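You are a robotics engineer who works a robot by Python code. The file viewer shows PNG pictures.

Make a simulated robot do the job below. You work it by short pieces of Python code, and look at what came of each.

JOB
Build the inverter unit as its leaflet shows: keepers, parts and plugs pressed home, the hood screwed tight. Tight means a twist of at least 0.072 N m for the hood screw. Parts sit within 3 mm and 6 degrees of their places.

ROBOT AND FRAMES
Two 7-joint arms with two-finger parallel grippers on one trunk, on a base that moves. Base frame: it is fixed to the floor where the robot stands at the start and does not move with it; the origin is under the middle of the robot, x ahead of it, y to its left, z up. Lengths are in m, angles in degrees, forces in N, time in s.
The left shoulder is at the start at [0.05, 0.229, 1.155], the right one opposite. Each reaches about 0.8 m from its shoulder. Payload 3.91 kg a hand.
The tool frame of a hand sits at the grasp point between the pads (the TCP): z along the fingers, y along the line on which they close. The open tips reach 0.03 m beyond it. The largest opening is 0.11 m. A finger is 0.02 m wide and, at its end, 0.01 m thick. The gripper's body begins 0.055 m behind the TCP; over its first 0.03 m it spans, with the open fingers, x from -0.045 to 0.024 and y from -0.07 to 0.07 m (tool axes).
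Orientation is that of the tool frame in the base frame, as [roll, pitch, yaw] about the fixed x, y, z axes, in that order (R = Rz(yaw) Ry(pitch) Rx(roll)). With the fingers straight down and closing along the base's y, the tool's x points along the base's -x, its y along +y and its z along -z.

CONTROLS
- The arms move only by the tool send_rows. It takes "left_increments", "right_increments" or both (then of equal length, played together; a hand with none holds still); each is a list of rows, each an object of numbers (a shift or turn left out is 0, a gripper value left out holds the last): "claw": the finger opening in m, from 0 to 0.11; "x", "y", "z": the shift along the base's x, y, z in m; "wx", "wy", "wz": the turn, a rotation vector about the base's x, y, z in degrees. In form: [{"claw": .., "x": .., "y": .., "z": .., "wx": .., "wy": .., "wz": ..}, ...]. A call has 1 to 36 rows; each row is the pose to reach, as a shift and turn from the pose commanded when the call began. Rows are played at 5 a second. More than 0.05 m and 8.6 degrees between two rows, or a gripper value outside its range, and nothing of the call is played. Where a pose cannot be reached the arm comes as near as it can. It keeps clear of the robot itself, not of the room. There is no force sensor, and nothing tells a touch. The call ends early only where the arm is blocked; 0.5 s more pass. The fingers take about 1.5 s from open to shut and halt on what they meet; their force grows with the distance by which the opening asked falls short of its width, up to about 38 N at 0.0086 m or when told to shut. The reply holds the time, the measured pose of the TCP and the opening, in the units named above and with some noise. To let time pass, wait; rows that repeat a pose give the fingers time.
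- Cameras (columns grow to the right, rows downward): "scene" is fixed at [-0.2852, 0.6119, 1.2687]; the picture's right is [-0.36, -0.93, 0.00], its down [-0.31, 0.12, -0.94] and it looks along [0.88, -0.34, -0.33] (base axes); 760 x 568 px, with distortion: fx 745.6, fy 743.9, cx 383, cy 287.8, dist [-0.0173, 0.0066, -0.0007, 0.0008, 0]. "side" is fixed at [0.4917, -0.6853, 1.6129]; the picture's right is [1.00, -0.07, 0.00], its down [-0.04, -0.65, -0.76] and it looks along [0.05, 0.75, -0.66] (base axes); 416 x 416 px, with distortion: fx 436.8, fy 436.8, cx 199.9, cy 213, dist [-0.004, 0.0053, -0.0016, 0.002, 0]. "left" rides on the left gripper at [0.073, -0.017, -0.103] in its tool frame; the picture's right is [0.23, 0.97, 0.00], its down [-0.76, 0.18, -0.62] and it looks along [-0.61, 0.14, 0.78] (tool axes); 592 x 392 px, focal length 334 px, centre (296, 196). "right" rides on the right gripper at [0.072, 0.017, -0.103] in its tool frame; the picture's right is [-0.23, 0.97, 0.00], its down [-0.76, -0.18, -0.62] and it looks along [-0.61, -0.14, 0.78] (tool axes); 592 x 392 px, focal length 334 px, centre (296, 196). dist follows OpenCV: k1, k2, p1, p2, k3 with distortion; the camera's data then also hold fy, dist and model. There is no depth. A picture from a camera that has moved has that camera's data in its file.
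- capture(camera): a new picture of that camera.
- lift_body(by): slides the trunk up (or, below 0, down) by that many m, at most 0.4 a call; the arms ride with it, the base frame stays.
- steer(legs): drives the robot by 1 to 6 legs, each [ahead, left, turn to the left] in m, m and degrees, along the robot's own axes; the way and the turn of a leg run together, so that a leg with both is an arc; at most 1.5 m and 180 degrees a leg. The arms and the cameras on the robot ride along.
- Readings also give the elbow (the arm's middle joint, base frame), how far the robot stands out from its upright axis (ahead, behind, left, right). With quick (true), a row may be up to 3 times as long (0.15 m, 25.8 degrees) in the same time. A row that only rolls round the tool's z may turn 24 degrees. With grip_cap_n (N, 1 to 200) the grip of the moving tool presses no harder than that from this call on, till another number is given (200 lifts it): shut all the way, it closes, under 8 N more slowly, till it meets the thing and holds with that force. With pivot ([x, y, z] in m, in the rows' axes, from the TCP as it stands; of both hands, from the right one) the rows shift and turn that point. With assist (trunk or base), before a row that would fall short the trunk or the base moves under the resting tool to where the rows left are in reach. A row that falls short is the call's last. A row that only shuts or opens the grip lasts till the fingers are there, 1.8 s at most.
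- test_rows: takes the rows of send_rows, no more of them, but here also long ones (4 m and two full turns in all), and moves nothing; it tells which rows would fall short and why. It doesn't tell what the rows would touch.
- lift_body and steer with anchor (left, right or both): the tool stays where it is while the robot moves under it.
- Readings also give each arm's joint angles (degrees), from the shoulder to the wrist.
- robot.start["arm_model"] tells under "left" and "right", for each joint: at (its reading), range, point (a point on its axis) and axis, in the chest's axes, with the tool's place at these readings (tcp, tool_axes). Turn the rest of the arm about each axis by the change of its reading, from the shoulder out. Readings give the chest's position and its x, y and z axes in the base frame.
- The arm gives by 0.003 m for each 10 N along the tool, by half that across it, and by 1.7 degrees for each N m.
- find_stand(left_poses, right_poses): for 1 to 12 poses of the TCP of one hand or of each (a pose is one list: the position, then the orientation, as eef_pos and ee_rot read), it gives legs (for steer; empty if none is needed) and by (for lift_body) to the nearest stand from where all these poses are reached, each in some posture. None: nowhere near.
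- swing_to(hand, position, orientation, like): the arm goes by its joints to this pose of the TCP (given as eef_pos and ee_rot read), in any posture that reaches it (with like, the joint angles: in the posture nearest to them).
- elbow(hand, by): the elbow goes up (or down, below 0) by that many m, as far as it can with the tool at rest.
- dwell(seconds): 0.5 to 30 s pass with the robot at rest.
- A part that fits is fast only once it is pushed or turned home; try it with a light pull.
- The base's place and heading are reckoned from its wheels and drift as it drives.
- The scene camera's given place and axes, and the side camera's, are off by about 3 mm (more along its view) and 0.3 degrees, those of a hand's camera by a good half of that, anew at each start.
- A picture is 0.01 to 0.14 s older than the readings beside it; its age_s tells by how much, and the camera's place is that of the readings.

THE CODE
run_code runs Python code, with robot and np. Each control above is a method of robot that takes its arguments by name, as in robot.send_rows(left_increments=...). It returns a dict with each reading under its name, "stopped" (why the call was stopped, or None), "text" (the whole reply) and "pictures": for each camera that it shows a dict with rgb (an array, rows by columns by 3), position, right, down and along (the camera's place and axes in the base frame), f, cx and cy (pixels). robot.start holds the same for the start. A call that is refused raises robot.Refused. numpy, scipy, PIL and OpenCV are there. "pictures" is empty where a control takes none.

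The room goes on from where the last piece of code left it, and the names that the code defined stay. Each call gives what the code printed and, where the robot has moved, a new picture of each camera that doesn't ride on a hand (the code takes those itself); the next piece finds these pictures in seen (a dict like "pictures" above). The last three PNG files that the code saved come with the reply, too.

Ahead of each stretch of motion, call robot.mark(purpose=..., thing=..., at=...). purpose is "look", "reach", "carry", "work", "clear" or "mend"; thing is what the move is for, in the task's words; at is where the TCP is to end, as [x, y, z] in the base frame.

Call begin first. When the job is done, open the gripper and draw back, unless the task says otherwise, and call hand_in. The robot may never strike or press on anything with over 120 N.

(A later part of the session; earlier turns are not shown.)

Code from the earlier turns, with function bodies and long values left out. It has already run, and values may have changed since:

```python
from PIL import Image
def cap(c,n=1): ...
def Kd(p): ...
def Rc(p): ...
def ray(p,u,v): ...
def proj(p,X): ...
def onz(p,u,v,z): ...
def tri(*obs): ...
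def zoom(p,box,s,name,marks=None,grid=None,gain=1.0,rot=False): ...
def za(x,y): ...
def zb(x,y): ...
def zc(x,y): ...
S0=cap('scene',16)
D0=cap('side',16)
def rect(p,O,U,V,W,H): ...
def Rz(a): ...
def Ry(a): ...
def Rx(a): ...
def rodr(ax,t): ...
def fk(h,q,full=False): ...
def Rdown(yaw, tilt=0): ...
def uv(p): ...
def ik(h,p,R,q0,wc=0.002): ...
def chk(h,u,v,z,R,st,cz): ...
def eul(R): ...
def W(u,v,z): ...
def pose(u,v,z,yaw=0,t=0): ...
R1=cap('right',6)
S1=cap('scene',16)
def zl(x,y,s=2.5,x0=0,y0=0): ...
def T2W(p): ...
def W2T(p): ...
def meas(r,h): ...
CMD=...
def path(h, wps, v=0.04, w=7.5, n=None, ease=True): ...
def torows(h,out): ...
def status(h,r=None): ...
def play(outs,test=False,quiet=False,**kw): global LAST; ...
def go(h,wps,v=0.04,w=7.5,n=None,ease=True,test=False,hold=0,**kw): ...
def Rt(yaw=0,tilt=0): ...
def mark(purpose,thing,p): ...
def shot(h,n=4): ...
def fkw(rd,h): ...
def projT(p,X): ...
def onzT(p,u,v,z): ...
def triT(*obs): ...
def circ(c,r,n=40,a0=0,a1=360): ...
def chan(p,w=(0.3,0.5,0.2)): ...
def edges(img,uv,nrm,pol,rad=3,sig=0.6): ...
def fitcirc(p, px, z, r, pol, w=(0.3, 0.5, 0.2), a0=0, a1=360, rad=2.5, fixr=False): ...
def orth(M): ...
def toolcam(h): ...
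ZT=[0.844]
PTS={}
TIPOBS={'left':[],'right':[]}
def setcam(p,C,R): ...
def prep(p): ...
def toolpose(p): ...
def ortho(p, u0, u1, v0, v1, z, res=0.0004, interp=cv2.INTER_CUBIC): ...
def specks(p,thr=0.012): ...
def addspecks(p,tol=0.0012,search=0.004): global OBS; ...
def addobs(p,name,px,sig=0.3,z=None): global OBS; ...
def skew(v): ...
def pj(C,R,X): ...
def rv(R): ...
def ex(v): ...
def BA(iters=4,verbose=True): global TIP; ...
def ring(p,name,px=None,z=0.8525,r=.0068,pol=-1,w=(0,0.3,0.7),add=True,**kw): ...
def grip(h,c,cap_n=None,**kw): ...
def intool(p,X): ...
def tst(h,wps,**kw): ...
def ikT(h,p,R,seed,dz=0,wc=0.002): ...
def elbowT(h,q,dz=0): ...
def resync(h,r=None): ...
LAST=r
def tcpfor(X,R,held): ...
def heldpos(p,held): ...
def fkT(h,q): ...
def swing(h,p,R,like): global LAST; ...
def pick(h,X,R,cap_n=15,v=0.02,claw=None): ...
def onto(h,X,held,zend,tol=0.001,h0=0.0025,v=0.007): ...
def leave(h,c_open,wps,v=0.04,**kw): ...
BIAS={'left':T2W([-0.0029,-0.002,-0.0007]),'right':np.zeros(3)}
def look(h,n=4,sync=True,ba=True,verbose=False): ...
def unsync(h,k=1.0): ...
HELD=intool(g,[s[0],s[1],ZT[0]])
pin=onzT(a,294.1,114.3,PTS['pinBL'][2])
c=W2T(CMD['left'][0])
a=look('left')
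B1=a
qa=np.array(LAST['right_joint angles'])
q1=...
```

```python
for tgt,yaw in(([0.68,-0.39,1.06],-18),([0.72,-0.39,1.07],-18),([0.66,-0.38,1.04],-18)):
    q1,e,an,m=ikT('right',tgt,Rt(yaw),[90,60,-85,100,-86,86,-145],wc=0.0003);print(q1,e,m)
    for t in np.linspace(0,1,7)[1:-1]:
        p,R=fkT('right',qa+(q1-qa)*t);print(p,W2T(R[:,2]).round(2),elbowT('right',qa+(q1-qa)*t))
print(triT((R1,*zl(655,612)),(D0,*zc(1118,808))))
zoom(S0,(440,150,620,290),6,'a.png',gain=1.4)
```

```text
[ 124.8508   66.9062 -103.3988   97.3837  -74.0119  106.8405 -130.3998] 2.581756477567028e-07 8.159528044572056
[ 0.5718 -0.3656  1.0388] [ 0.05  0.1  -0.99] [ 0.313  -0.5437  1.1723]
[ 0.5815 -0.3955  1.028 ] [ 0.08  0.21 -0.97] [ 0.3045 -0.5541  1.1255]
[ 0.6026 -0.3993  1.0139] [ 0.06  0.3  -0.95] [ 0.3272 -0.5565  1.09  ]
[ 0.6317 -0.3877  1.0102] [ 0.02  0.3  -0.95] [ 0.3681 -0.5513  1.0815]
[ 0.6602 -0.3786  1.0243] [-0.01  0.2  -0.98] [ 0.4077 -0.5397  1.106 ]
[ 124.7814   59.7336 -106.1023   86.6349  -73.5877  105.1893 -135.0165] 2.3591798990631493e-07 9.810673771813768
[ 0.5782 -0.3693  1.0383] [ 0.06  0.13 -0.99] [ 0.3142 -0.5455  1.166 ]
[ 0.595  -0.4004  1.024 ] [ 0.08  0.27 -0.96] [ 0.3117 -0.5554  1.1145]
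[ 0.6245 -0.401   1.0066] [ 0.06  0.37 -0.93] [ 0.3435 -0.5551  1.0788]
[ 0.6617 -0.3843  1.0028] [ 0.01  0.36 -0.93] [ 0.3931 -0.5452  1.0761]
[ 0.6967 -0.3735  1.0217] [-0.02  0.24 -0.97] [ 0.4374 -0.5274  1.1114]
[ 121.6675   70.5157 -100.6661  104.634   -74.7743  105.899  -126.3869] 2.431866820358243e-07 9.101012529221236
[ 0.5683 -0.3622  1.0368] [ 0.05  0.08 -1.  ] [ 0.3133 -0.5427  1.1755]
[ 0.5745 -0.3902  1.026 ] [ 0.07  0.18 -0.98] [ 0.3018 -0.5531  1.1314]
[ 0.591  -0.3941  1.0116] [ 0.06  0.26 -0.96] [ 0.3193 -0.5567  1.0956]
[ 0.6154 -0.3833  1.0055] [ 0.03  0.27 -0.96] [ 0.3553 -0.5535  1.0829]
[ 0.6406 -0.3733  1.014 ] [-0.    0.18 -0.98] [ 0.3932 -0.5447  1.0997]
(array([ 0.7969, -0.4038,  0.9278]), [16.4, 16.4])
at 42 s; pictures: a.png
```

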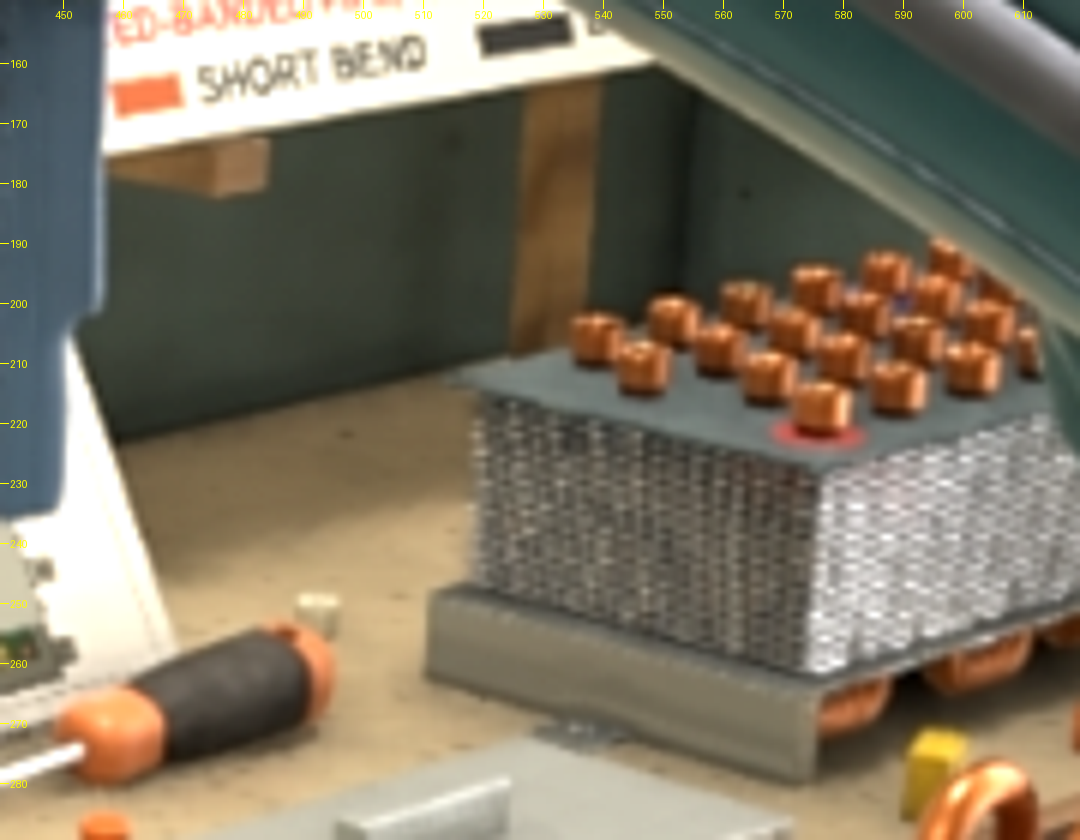

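```python
q1,e,an,m=ikT('right',[0.68,-0.385,1.055],Rt(-18),[90,60,-85,100,-86,86,-145],wc=0.0003);print(q1)
mark('reach','fourth spacer',[0.863,-0.41,0.875])
swing('right',[0.68,-0.385,1.055],Rt(-18),q1)
a=look('right');RS=a
zoom(a,(0,0,592,300),2.2,'a.png')
unsync('right')
tst('right',[([0.80,-0.395,1.03],None,0.04),([0.852,-0.405,0.985],None,0.028),([0.863,-0.41,0.875],None,None)])
```

```text
[ 124.0371   66.8387 -103.1304   98.3242  -74.0986  106.1257 -129.442 ]
right t=47.1 meas(T)=[ 0.6803 -0.3851  1.0555] cmd(T)=[ 0.68  -0.385  1.055] err_mm=[ 0.3 -0.1  0.5] rot_err=[0.16 0.16 0.4 ] grip=0.1099 q=[123.8, 66.8, -103.0, 98.1, -74.1, 106.1, -129.9] chestz=1.0821
pic 22 right specks (94, 43, array([ 1.1, -0.6])) tool(T) [ 0.6807 -0.3848  1.0556] -cmd [0.7 0.2 0.6] bias [0.7 0.2 0.6] rot-cmd [0.13 0.04 0.32] ZT 0.8395
every row is in reach
at 47 s; pictures: scene, side, a.png
```

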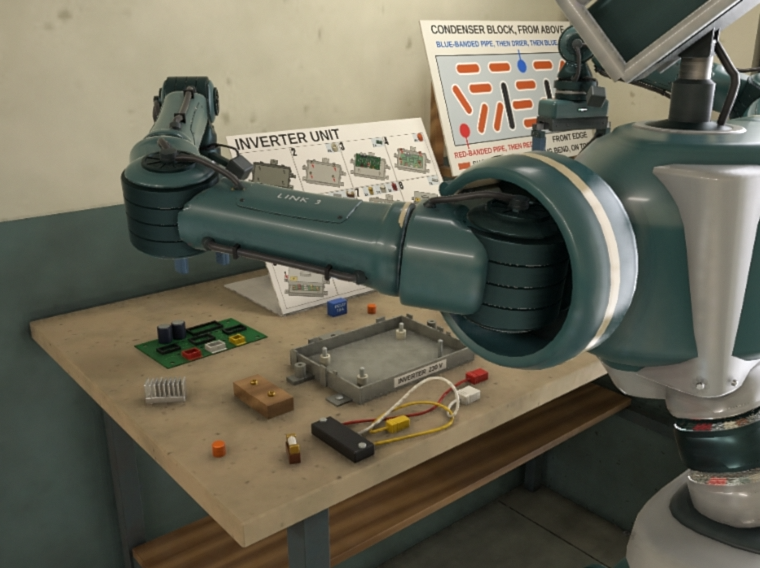

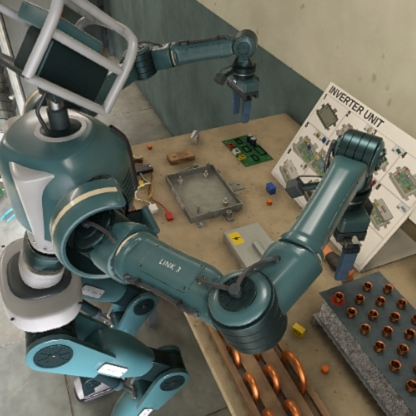

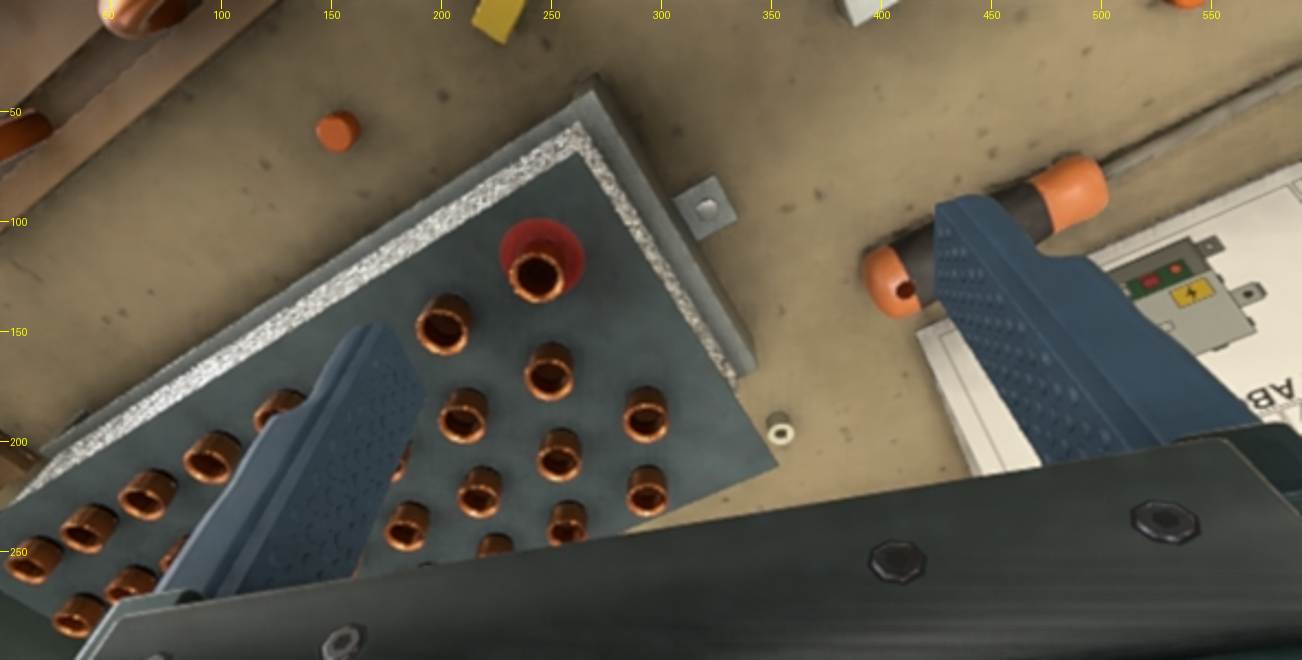

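```python
ring(a,'sp4',zl(780,433,2.2),z=0.8517)
print('plate BL',onzT(a,*zl(778,464,2.2),0.941),'plate back',onzT(a,*zl(630,532,2.2),0.941),'leafBR',onzT(a,*zl(917,333,2.2),0.84))
print(triT((a,*zl(537,278,2.2)),(R1,*zl(520,520))))
def sheet(items,name,cols=None):
    ims=[zoom(*it[:3],'tmp.jpg',**(it[3] if len(it)>3 else {})) for it in items];cols=cols or len(ims)
    w=max(i.width for i in ims);h=max(i.height for i in ims);S=Image.new('RGB',(w*cols,h*((len(ims)+cols-1)//cols)))
    for k,i in enumerate(ims): S.paste(i,((k%cols)*w,(k//cols)*h))
    S.save(name)
sheet([(R1,(155,135,215,205),9,dict(gain=1.4)),(R1,(405,80,465,150),9,dict(gain=1.4))],'a.png')
```

```text
sp4 22 [354.68 196.92] [ 0.8643 -0.4138  0.8517] r 7.01 rms 0.17
plate BL [ 0.8057 -0.402   0.941 ] plate back [ 0.8083 -0.4724  0.941 ] leafBR [ 0.849  -0.3304  0.84  ]
(array([ 0.6901, -0.4331,  0.9463]), [0.4, 0.4])
at 47 s; pictures: a.png
```

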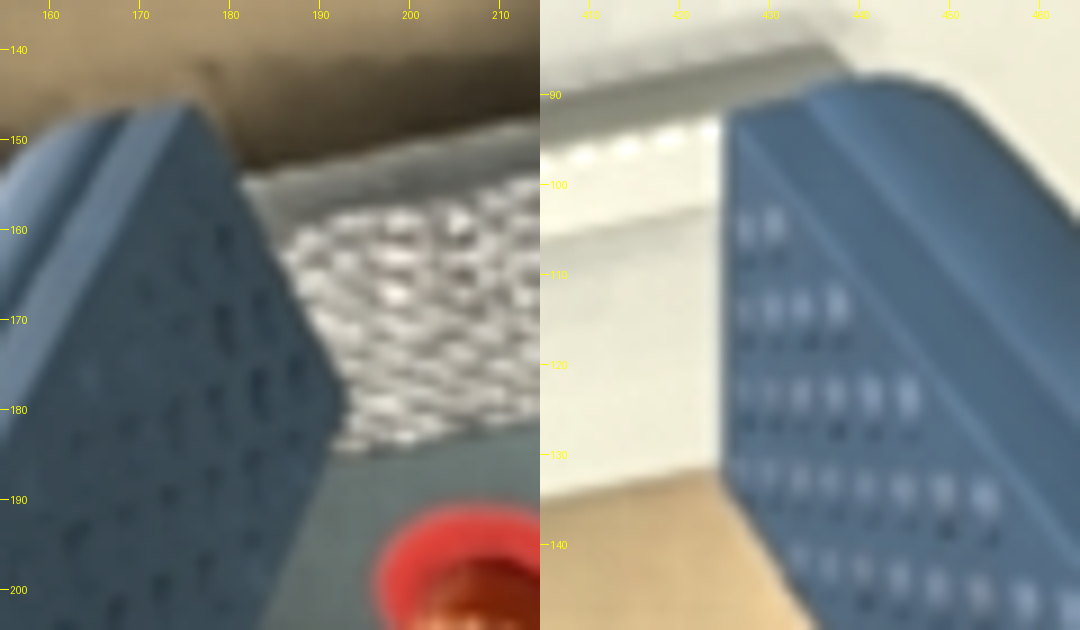

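```python
TIPOBS['right']=[(0.1099,1,-1,(175.7,145.6)),(0.1099,-1,-1,(193.5,179)),(0.1099,1,1,(424.4,92.2)),(0.1099,-1,1,(424.4,133.2))]
BA();s=PTS['sp4'];print(s)
go('right',[([0.79,-0.40,1.035],None,0.05),([0.855,s[1],0.99],Rt(-15),0.028),([s[0],s[1],0.925],Rt(-15),None)],v=0.035)
a=look('right',verbose=True);ring(a,'sp4');BA();print(PTS['sp4'])
zoom(a,(0,0,592,300),2.2,'a.png',marks=projT(a,PTS['sp4']),gain=1.2)
```

```text
BA obs 861 median px 0.14 ZT 0.8395 TIP [0.0009 0.0098 0.0301] ('left', array([ 2.1, -0.1, -0.6]), array([-0.04, -0.16,  0.03])) ('right', array([ 1.1, -0.9, -0.9]), array([0.09, 0.  , 0.07]))
[ 0.8643 -0.4144  0.8517]
right t=49.7 meas(T)=[ 0.8662 -0.4125  0.9369] cmd(T)=[ 0.8643 -0.4144  0.925 ] err_mm=[ 1.9  1.9 11.9] rot_err=[ 0.15 -2.53 -0.18] grip=0.0283 q=[99.5, 38.8, -103.9, 45.0, -79.3, 87.4, -159.3] chestz=1.086
BA obs 883 median px 0.14 ZT 0.8395 TIP [0.0009 0.0098 0.0301] ('left', array([ 2.1, -0.1, -0.5]), array([-0.04, -0.16,  0.03])) ('right', array([ 1.1, -0.9, -0.9]), array([0.09, 0.  , 0.07]))
pic 23 right specks (81, 11, array([-0.1,  0.3])) tool(T) [ 0.8666 -0.4126  0.9373] -cmd [ 2.2  1.8 12.3] bias [ 2.2  1.8 12.3] rot-cmd [ 0.1  -2.46 -0.13] ZT 0.8395
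sp4 23 [289.77  86.34] [ 0.8645 -0.4147  0.8517] r 7.01 rms 0.1
BA obs 885 median px 0.13 ZT 0.8395 TIP [0.0009 0.0098 0.0301] ('left', array([ 2.1, -0.1, -0.6]), array([-0.04, -0.16,  0.03])) ('right', array([ 1.1, -0.9, -0.9]), array([0.1 , 0.  , 0.08]))
[ 0.8646 -0.4147  0.8514]
at 50 s; pictures: scene, side, a.png
```

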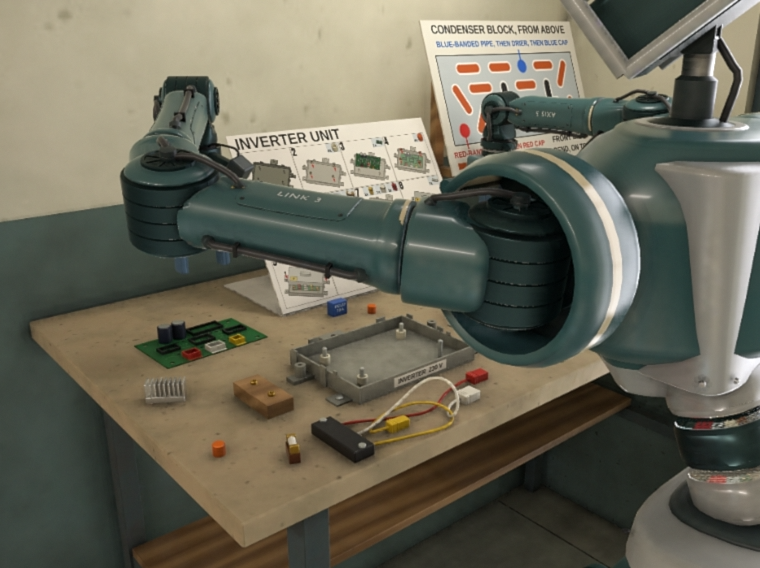

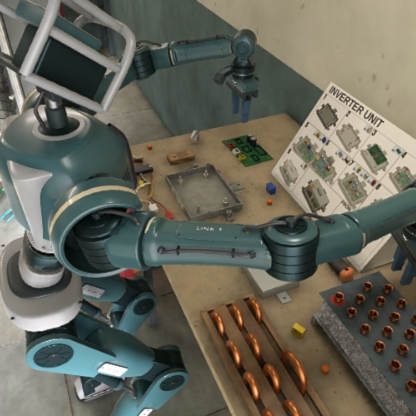

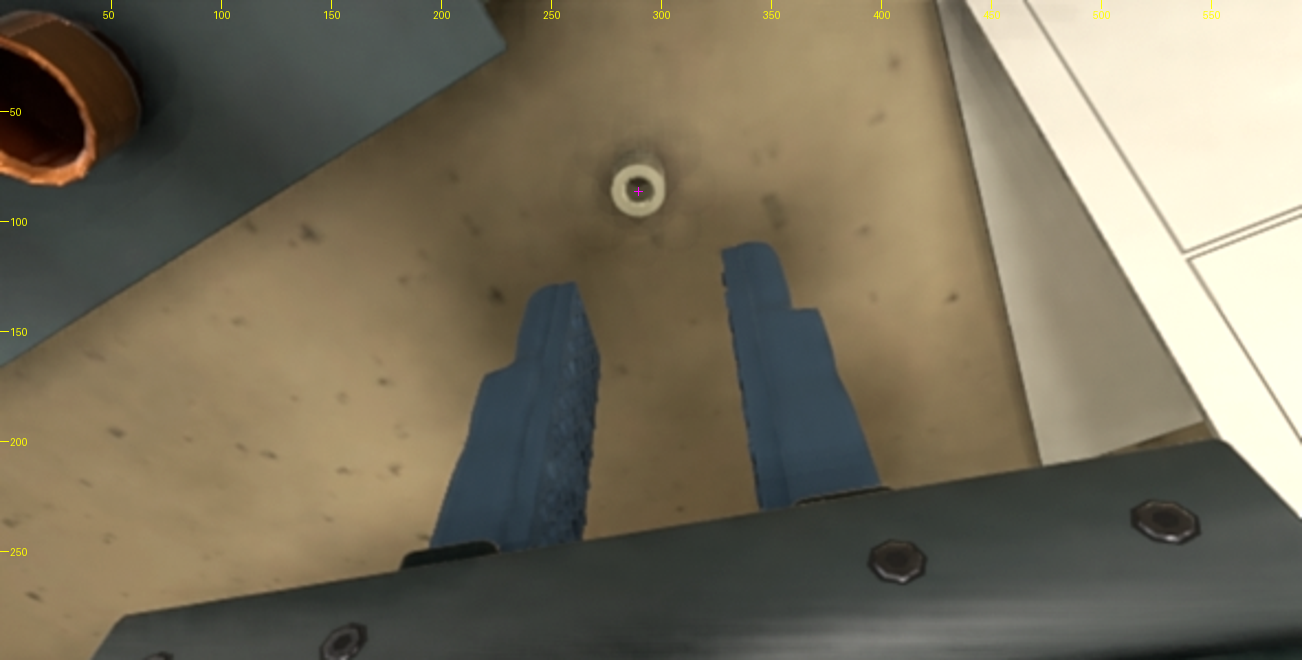

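```python
Sx=cap('scene',6);Dx=cap('side',6)
print(LAST['text'])
sheet([(Sx,(400,10,620,200),4),(S1,(400,10,620,200),4)],'a.png')
zoom(Dx,(300,130,416,330),6,'b.png')
```

```text
t: 49.7
left_eef_pos: [0.6938, 0.487, 0.9905]
left_ee_rot: [-179.9, 0.3, -160.8]
left_grip_width: 0.0497
left_joint angles: [96.2, 36.8, -82.4, 71.2, 91.0, -102.1, 34.5]
left_elbow: [0.4085, 0.5428, 1.1154]
right_eef_pos: [0.9533, -0.108, 0.9369]
right_ee_rot: [179.2, 2.4, -176.2]
right_grip_width: 0.0283
right_joint angles: [99.5, 38.8, -103.9, 45.0, -79.3, 87.4, -159.3]
right_elbow: [0.6688, -0.2178, 1.1213]
right joints allow a turn about the tool's z of: [330.0, -10.0]
trunk travel left (down, up): [-0.305, 0.198]
robot x, y, heading: [0.2461, 0.0695, 19.3]
stands out: [0.653, 0.295, 0.466, 0.471]
chest position: [0.2465, 0.0673, 1.086]
chest axes: [[0.9436, 0.3312, 0.0026], [-0.3312, 0.9436, -0.0014], [-0.0029, 0.0004, 1.0]]
at 50 s; pictures: a.png, b.png
```

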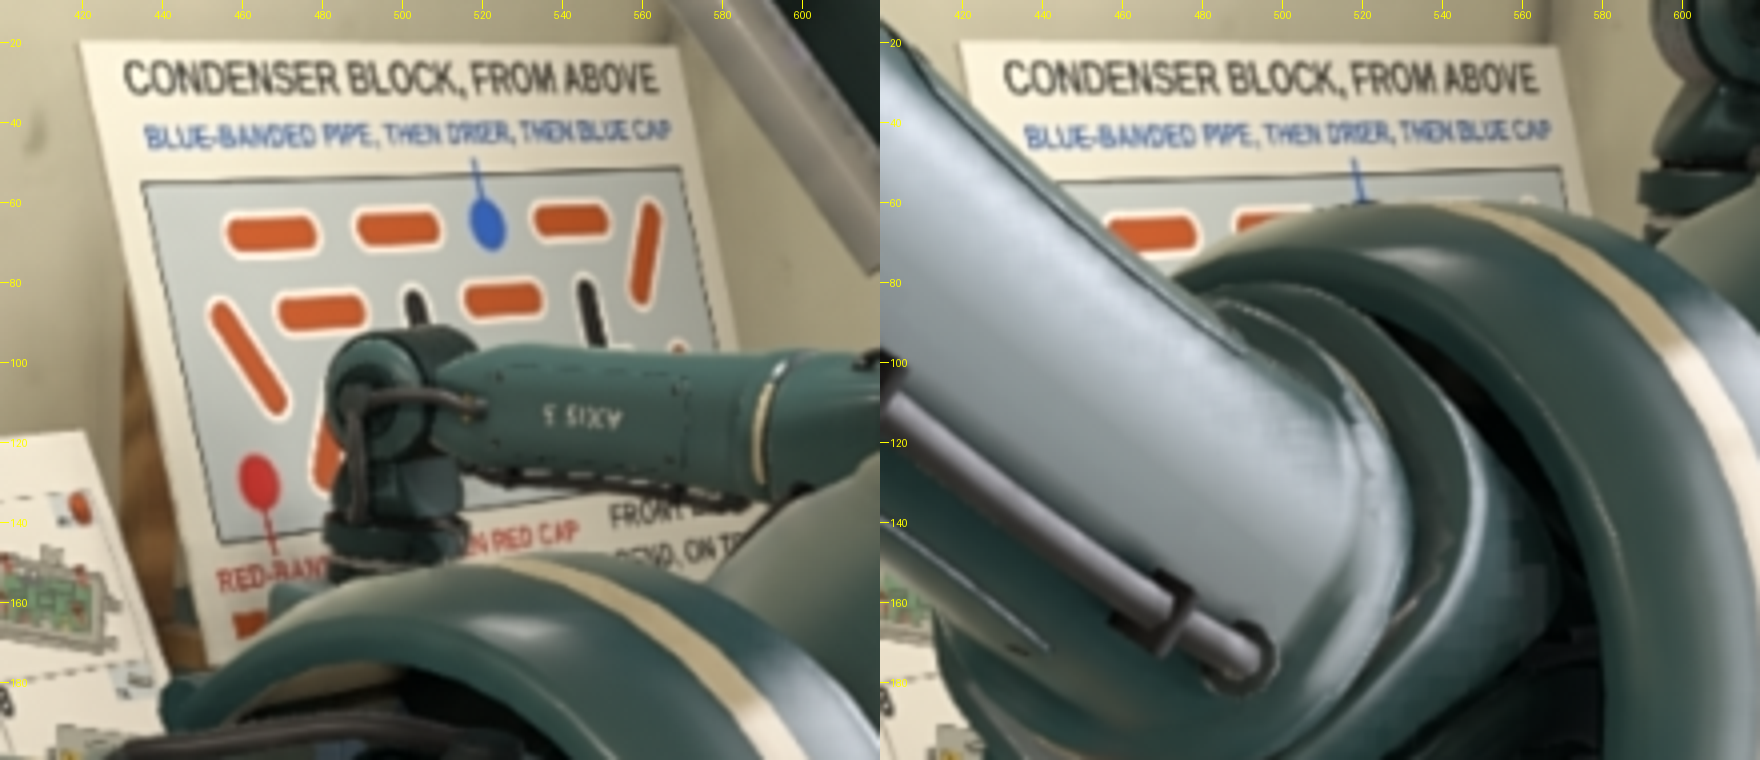

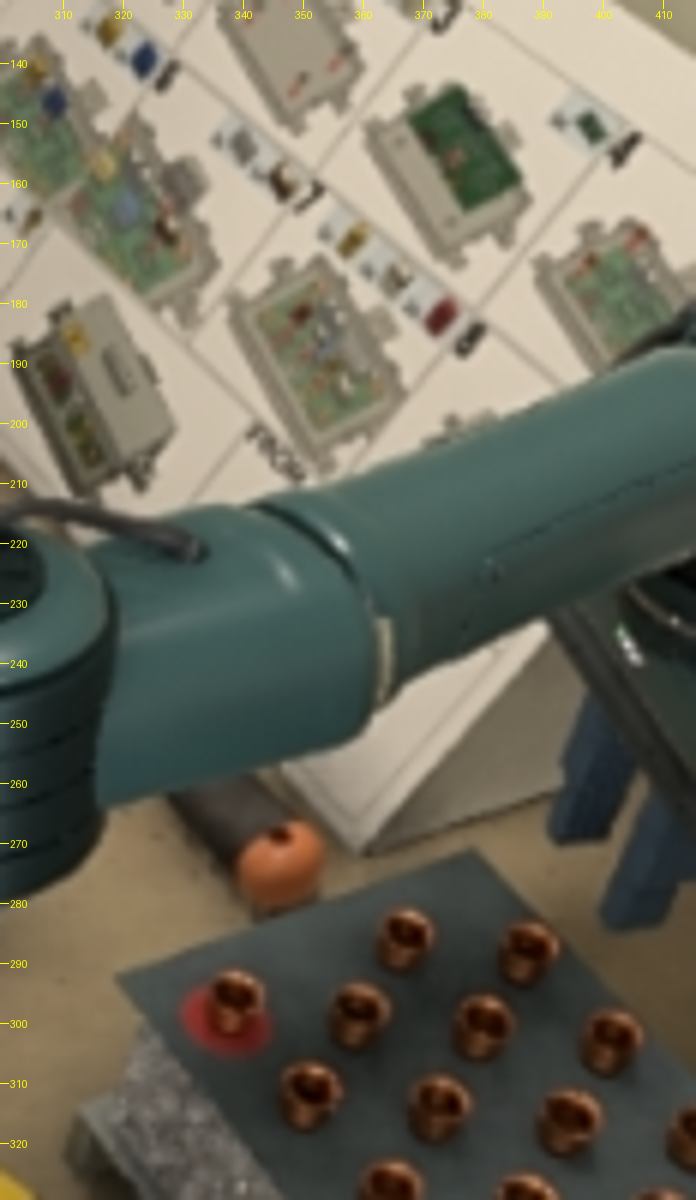

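```python
zoom(D0,(376,190,416,250),14,'a.png')
X,e=triT((S0,452,176),(D0,*zc(1236,595)));print(X,e)
def onplane(p,u,v,P0,n):
    o,r=ray(p,u,v);o=W2T(o);r=W2T(r);return o+r*((P0-o)@n)/(r@n)
print('TL',onplane(S0,419.5,19.5,X,np.array([0,1.,0])))
print('bottom right part',onplane(S0,545,160.5,X,np.array([0,0,1.])))
print('bracket',onplane(S0,476,182,X+[0,-0.03,0],np.array([0,1.,0])))
tp,R=toolpose(a)
for x,y,z in[(-0.045,-0.07,-0.055),(-0.045,0.07,-0.055),(-0.045,0.07,-0.085),(-0.045,-0.07,-0.085)]: print(tp+W2T(R@[x,y,z]))
```

```text
[ 0.9188 -0.3409  0.9996] [2.8, 2.8]
TL [ 1.0186 -0.3409  1.284 ]
bottom right part [ 0.925  -0.6273  0.9996]
bracket [ 0.8864 -0.3709  0.9914]
[ 0.8893 -0.492   0.9932]
[ 0.9259 -0.3569  0.995 ]
[ 0.9246 -0.3569  1.025 ]
[ 0.8881 -0.492   1.0232]
at 50 s; pictures: a.png
```

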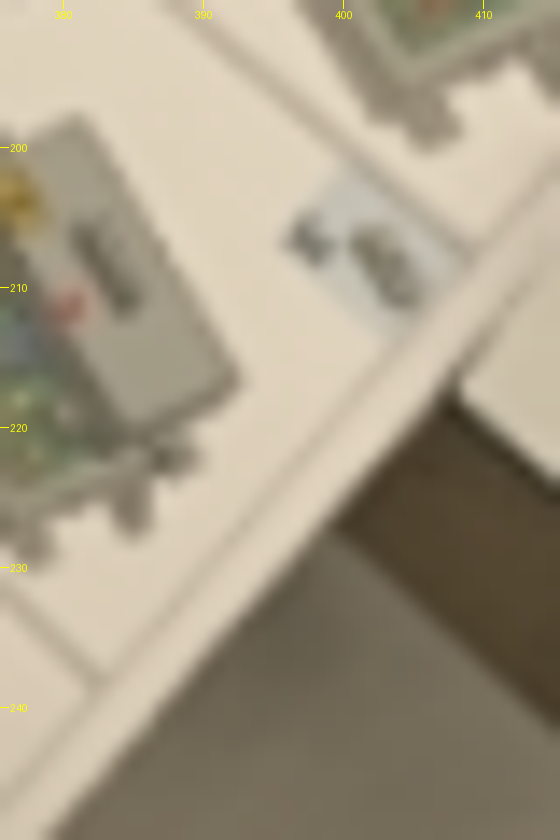

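```python
print('plate edge',onzT(a,*zl(505,48,2.2),0.933),onzT(a,*zl(2,365,2.2),0.933),triT((a,*zl(505,48,2.2)),(RS,*zl(778,464,2.2))))
unsync('right');s=PTS['sp4']
R4=Rt(-9,6);ax=W2T(R4[:,2]);G4=np.array([s[0]-0.0028,s[1]+0.0004,0.8745])
mark('mend','clear the gripper from the sign',G4-ax*0.062)
go('right',[(G4-ax*0.062,R4,None)],v=0.008,w=3)
a=look('right')
print(LAST['chest axes'])
zoom(a,(0,0,592,300),2,'a.png',marks=projT(a,PTS['sp4']),gain=1.2)
```

```text
plate edge [ 0.8093 -0.4048  0.933 ] [ 0.8087 -0.5106  0.933 ] (array([ 0.8088, -0.4037,  0.9374]), [0.1, 0.1])
right t=51.0 meas(T)=[ 0.8556 -0.4125  0.936 ] cmd(T)=[ 0.8554 -0.4133  0.9362] err_mm=[ 0.2  0.8 -0.2] rot_err=[-0.2   0.03  0.08] grip=0.0283 q=[101.3, 45.1, -104.1, 57.5, -82.2, 83.6, -159.2] chestz=1.0846
pic 24 right specks (74, 55, array([0.9, 0. ])) tool(T) [ 0.8555 -0.4123  0.9366] -cmd [0.1 1.  0.4] bias [0.1 1.  0.4] rot-cmd [-0.1  -0.02  0.01] ZT 0.8394
[[0.9436, 0.3312, 0.0], [-0.3312, 0.9436, 0.0], [0.0, 0.0, 1.0]]
at 51 s; pictures: scene, side, a.png
```

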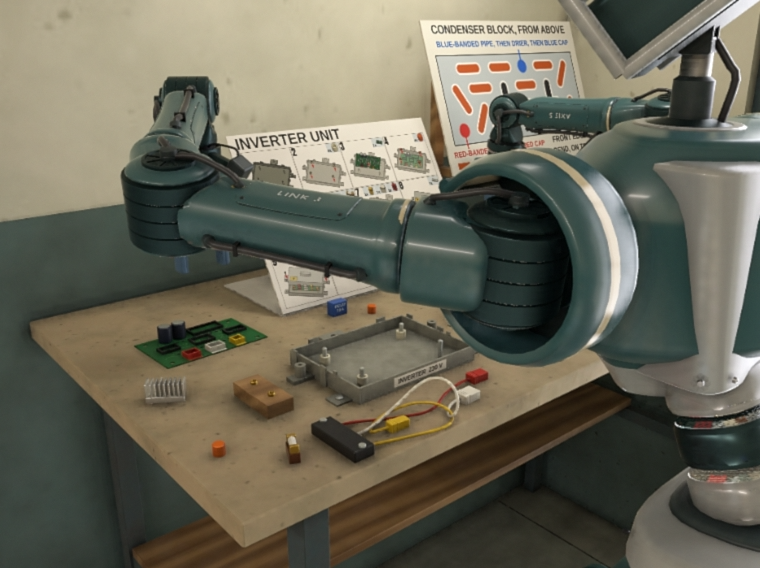

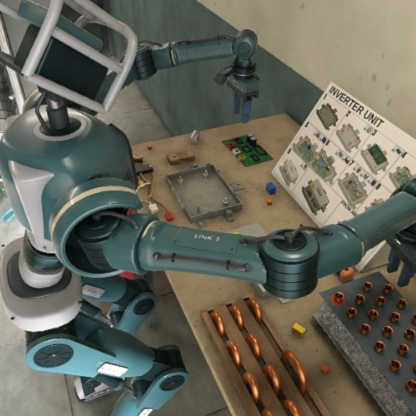

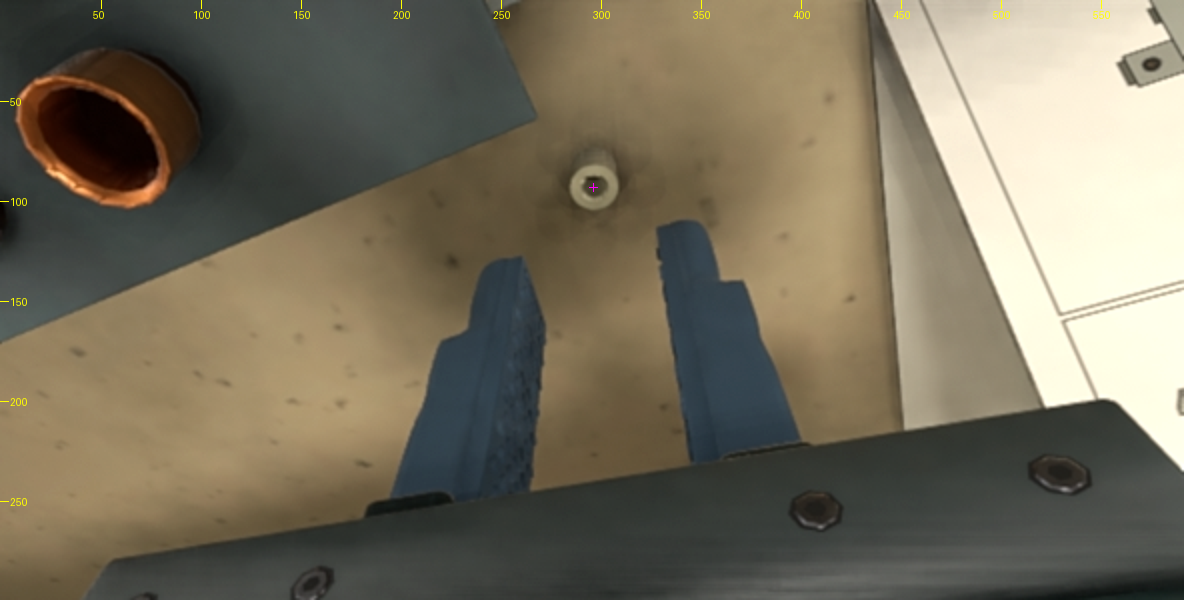

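```python
ring(a,'sp4');BA(verbose=False);s=PTS['sp4'];print(s,onzT(a,*zl(93,140,2),0.948))
unsync('right',0.5)
mark('reach','fourth spacer',G4)
go('right',[(G4,R4,None)],v=0.012)
a=look('right')
ok=np.abs(BIAS['right']).max()<0.003
if ok:
    grip('right',0.0,15);g=look('right');HELD=intool(g,[s[0],s[1],ZT[0]]);print(HELD);HELD[1]=0
    zoom(g,(255,100,335,180),7,'a.png',marks=projT(g,heldpos(g,HELD)+[0,0,0.012]),gain=2)
```

```text
sp4 24 [296.68  93.38] [ 0.8644 -0.4146  0.8513] r 7.05 rms 0.07
[ 0.8642 -0.4147  0.8515] [ 0.786  -0.4548  0.948 ]
right t=53.0 meas(T)=[ 0.8629 -0.4151  0.8752] cmd(T)=[ 0.8618 -0.4143  0.8745] err_mm=[ 1.1 -0.8  0.7] rot_err=[-0.1   0.02  0.09] grip=0.0283 q=[94.2, 43.4, -104.2, 54.2, -82.9, 77.1, -160.5] chestz=1.0847
pic 25 right specks (24, 14, array([-0.4,  1.5])) tool(T) [ 0.8632 -0.4139  0.8746] -cmd [1.4 0.4 0.1] bias [1.5 0.9 0.4] rot-cmd [-0.01  0.01  0.04] ZT 0.8394
right t=55.1 meas(T)=[ 0.8627 -0.4152  0.8752] cmd(T)=[ 0.8632 -0.4139  0.8746] err_mm=[-0.5 -1.3  0.6] rot_err=[-0.1   0.02  0.09] grip=0.013 q=[94.2, 43.4, -104.2, 54.2, -82.9, 77.1, -160.5] chestz=1.0847
pic 26 right specks (25, 17, array([-0.3,  1.2])) tool(T) [ 0.8632 -0.4142  0.8747] -cmd [-0.  -0.3  0.1] bias [1.4 0.6 0.4] rot-cmd [-0.03  0.01  0.03] ZT 0.8394
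[ 0.0026 -0.0003  0.0352]
at 55 s; pictures: scene, side, a.png
```

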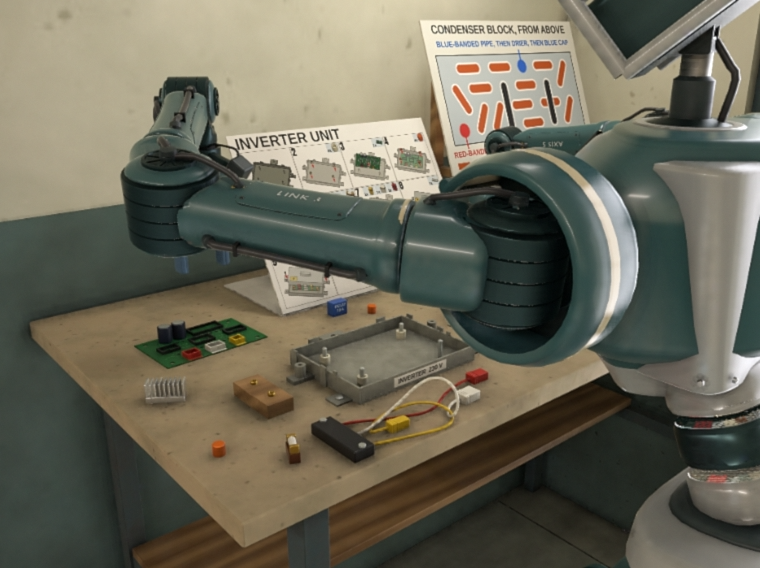

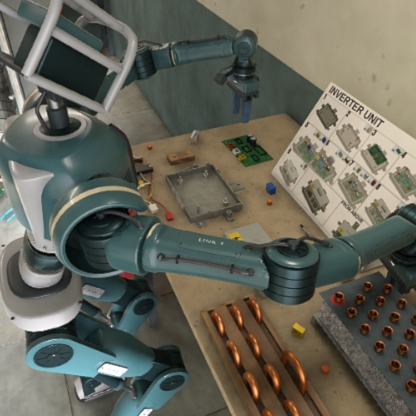

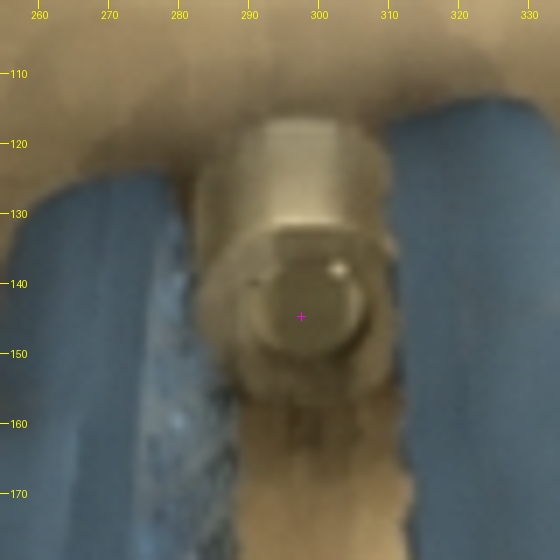

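```python
unsync('right')
pin=np.array([PTS['pinFL'][0]-0.0007,PTS['pinFL'][1]-0.136,PTS['pinBL'][2]])
Rp=Rt(0,6);t=tcpfor(pin+[0,0,0.026],Rp,HELD)
wp=[(G4-ax*0.06,None,None),([0.842,-0.405,1.005],None,None),([0.76,-0.29,1.01],None,None),([0.63,-0.08,0.965],Rp,None),(t,Rp,None)]
tst('right',wp)
mark('carry','fourth spacer onto the front right pin',[t[0],t[1],0.878])
go('right',wp,v=0.04)
a=look('right')
zoom(a,(0,0,592,300),2,'b.png');zoom(a,(255,80,335,170),8,'c.png',marks=np.r_[projT(a,pin),projT(a,heldpos(a,HELD)+[0,0,0.012])],gain=1.3)
```

```text
every row is in reach
right t=59.6 meas(T)=[0.5819 0.0088 0.9275] cmd(T)=[0.5836 0.0084 0.9277] err_mm=[-1.7  0.5 -0.2] rot_err=[-0.1   0.2   0.29] grip=0.013 q=[109.0, 10.5, -100.4, 114.9, -81.4, 77.6, -77.6] chestz=1.085
pic 27 right specks (26, 10, array([ 0.8, -0.8])) tool(T) [0.5823 0.0088 0.9275] -cmd [-1.3  0.5 -0.1] bias [-1.3  0.5 -0.1] rot-cmd [-0.13  0.14  0.24] ZT 0.8392
at 60 s; pictures: scene, side, b.png, c.png
```

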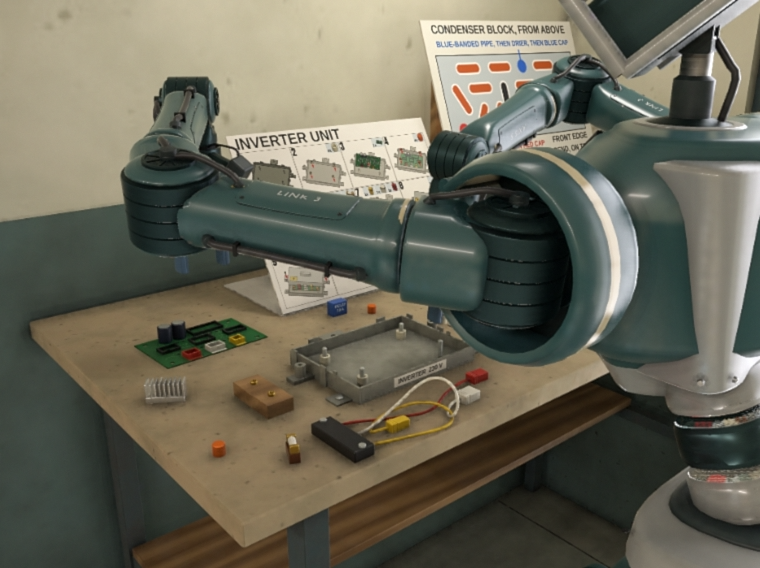

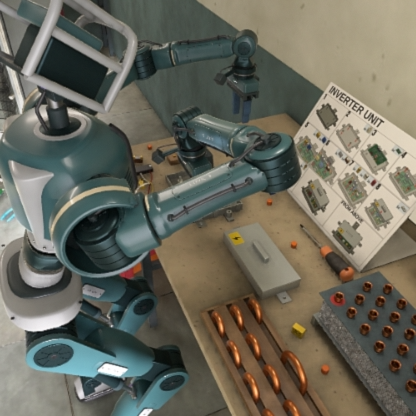

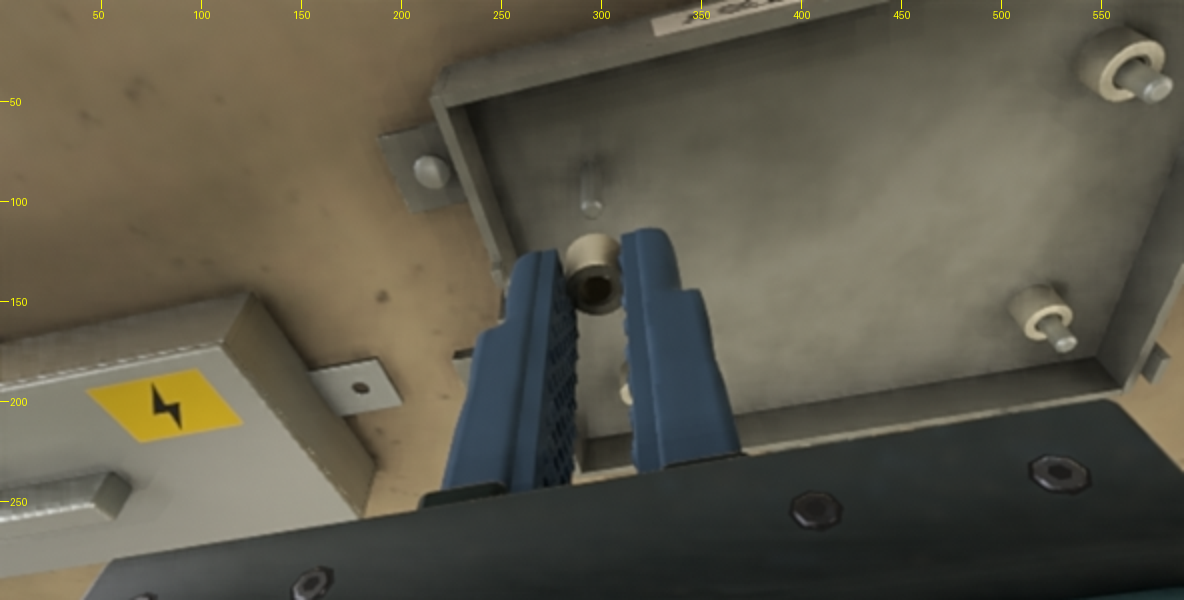

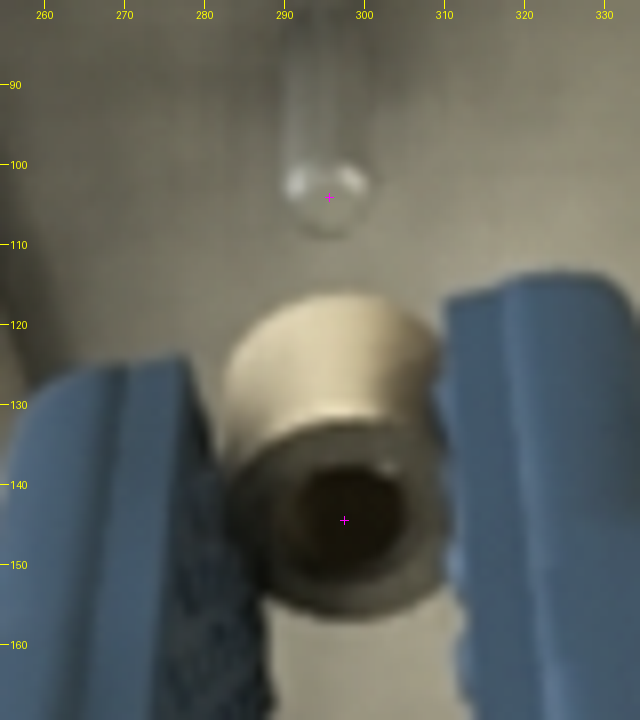

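```python
addobs(a,'pinFR',(295.3,104.4));addobs(a,'pinFL',zl(1158,90,2),0.6);addobs(a,'pinBL',zl(1064,342,2),0.6);BA();print({k:v for k,v in PTS.items() if k[:3]=='pin'})
pin=onzT(a,295.3,104.4,np.mean([PTS[k][2] for k in('pinBL','pinFL','pinBR')]));print(pin)
unsync('right',0.7)
a=onto('right',pin,HELD,ZT[0]+0.0044)
zoom(a,(255,100,335,180),5,'b.png',marks=projT(a,pin),gain=1.8)
```

```text
BA obs 1037 median px 0.13 ZT 0.8391 TIP [0.0009 0.0098 0.0301] ('left', array([ 1.9, -0.1, -0.2]), array([-0.04, -0.16,  0.03])) ('right', array([ 1.1, -0.8, -1. ]), array([0.1 , 0.01, 0.12]))
{'pinFL': array([0.5857, 0.1443, 0.8661]), 'pinBL': array([0.6659, 0.1437, 0.8659]), 'pinFR': array([0.5844, 0.0085, 0.8669]), 'pinBR': array([0.6649, 0.0076, 0.8663])}
[0.5849 0.0084 0.8661]
pic 28 right specks (21, 17, array([ 0.4, -0.5])) tool(T) [0.5848 0.0087 0.9046] -cmd [1.  0.3 0.8] bias [0.6 0.4 0.7] rot-cmd [-0.17  0.18  0.19] ZT 0.8390
off mm [0.99 0.24 3.27]
pic 29 right specks (20, 16, array([ 0.6, -0.8])) tool(T) [0.5843 0.0091 0.9024] -cmd [ 0.4  0.6 -0.5] bias [1.  1.  0.2] rot-cmd [-0.15  0.14  0.26] ZT 0.8389
off mm [0.42 0.62 0.99]
right t=62.9 meas(T)=[0.5836 0.0073 0.8787] cmd(T)=[0.5838 0.0085 0.8788] err_mm=[-0.3 -1.1 -0.1] rot_err=[0.2  0.1  0.22] grip=0.0125 q=[105.0, 9.4, -106.3, 115.2, -88.0, 72.7, -75.7] chestz=1.0862
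pic 30 right specks (21, 14, array([ 0.7, -0.3])) tool(T) [0.5836 0.0078 0.8789] -cmd [-0.2 -0.7  0.1] bias [0.8 0.4 0.3] rot-cmd [0.15 0.1  0.28] ZT 0.8388
end off mm [-0.19 -0.49  0.05]
at 63 s; pictures: scene, side, b.png
```

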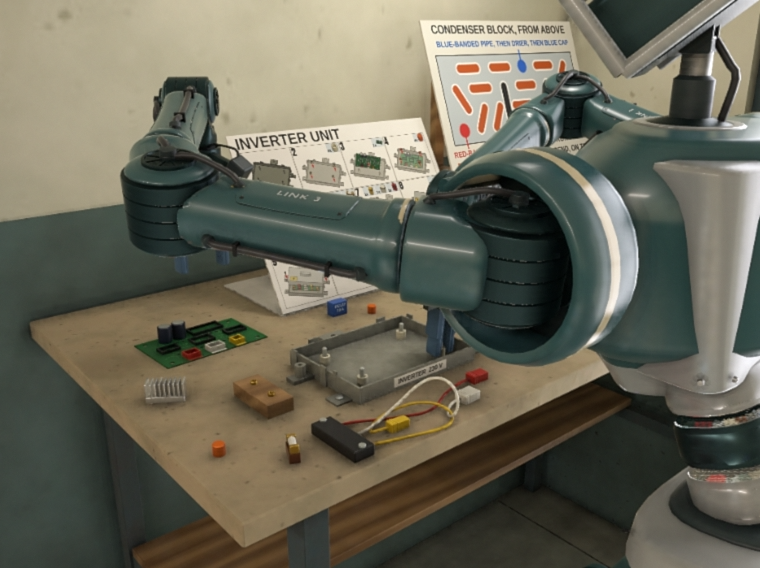

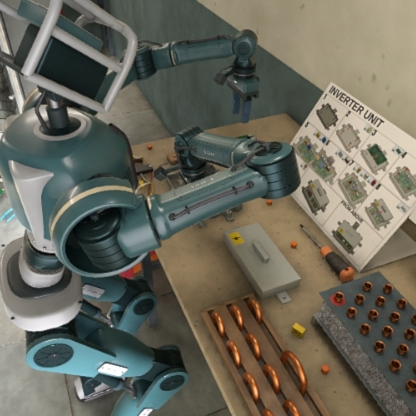

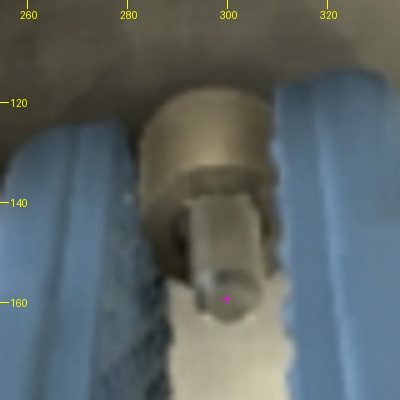

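```python
addobs(a,'pinFR',(299.8,158.8),0.5)
TIPOBS['left']+=[(0.0128,1,-1,(284.2,117.6)),(0.0128,1,1,(316.3,125.3)),(0.0269,1,-1,(268.2,114.6)),(0.0269,1,1,(331.8,128.5)),(0.0269,-1,1,(319.7,164.5))]
TIPOBS['right']+=[(0.013,1,-1,(277.6,123.8)),(0.013,1,1,(309.9,116.6))]
for h in TIPOBS: TIPOBS[h]=TIPOBS[h]*3
BA(5)
b=B1;zb_=ZT[0]+0.002
def z3(x,y): return zl(x,y,3.6,100,0)
H={}
for n,px in[('FR',z3(339,85)),('FL',z3(1016,224)),('BR',z3(339,458))]:
    f=fitcirc(b,px,zb_,0.004,-1,w=(1,-0.6,0.2));H[n]=f[1];print(n,f)
print(np.linalg.norm(H['FR']-H['FL']),np.linalg.norm(H['FR']-H['BR']))
for n,px in[('cFR',z3(275,16)),('cFL',z3(1089,185)),('cBR',z3(289,488))]: print(n,onzT(b,*px,zb_))
print('caps',triT((b,*z3(708,548)),(S0,*za(292,162))),triT((b,*z3(804,563)),(S0,*za(223,182))))
for z in(0.858,0.862,0.866): print(z,fitcirc(b,z3(708,548),z,0.0075,-1)[1:3],fitcirc(b,z3(804,563),z,0.0075,-1)[1],onzT(b,*z3(712,459),zb_))
im,us,vs=ortho(b,0.78,0.92,0.14,0.325,zb_,0.00015);Image.fromarray(im).save('a.png')
```

```text
BA obs 1096 median px 0.13 ZT 0.839 TIP [0.0008 0.0098 0.0301] ('left', array([ 1.9, -0. , -0.1]), array([-0.04, -0.16,  0.03])) ('right', array([ 1. , -0.9, -0.9]), array([0.1 , 0.02, 0.1 ]))
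FR (array([194.2244,  23.1389]), array([0.8089, 0.1612, 0.841 ]), np.float64(0.003246293222297554), 0.1835274280520476)
FL (array([381.5638,  61.8155]), array([0.8037, 0.2968, 0.841 ]), np.float64(0.0033154573191803136), 0.18435680042372843)
BR (array([194.1027, 126.4864]), array([0.8886, 0.1644, 0.841 ]), np.float64(0.003121741736074086), 0.22483098426908282)
0.1357790456664798 0.07978751814443004
cFR [0.7998 0.1487 0.841 ]
cFL [0.7931 0.3083 0.841 ]
cBR [0.8995 0.1529 0.841 ]
caps (array([0.8791, 0.2514, 0.8674]), [2.4, 2.4]) (array([0.8782, 0.2731, 0.867 ]), [2.4, 2.4])
0.858 (array([0.883 , 0.2511, 0.858 ]), np.float64(0.008283997965218485)) [0.882  0.2737 0.858 ] [0.8693 0.2485 0.841 ]
0.862 (array([0.8807, 0.2505, 0.862 ]), np.float64(0.008145822502741915)) [0.8797 0.2728 0.862 ] [0.8693 0.2485 0.841 ]
0.866 (array([0.8783, 0.2499, 0.866 ]), np.float64(0.008004238629626483)) [0.8773 0.2718 0.866 ] [0.8693 0.2485 0.841 ]
at 63 s; pictures: a.png
```

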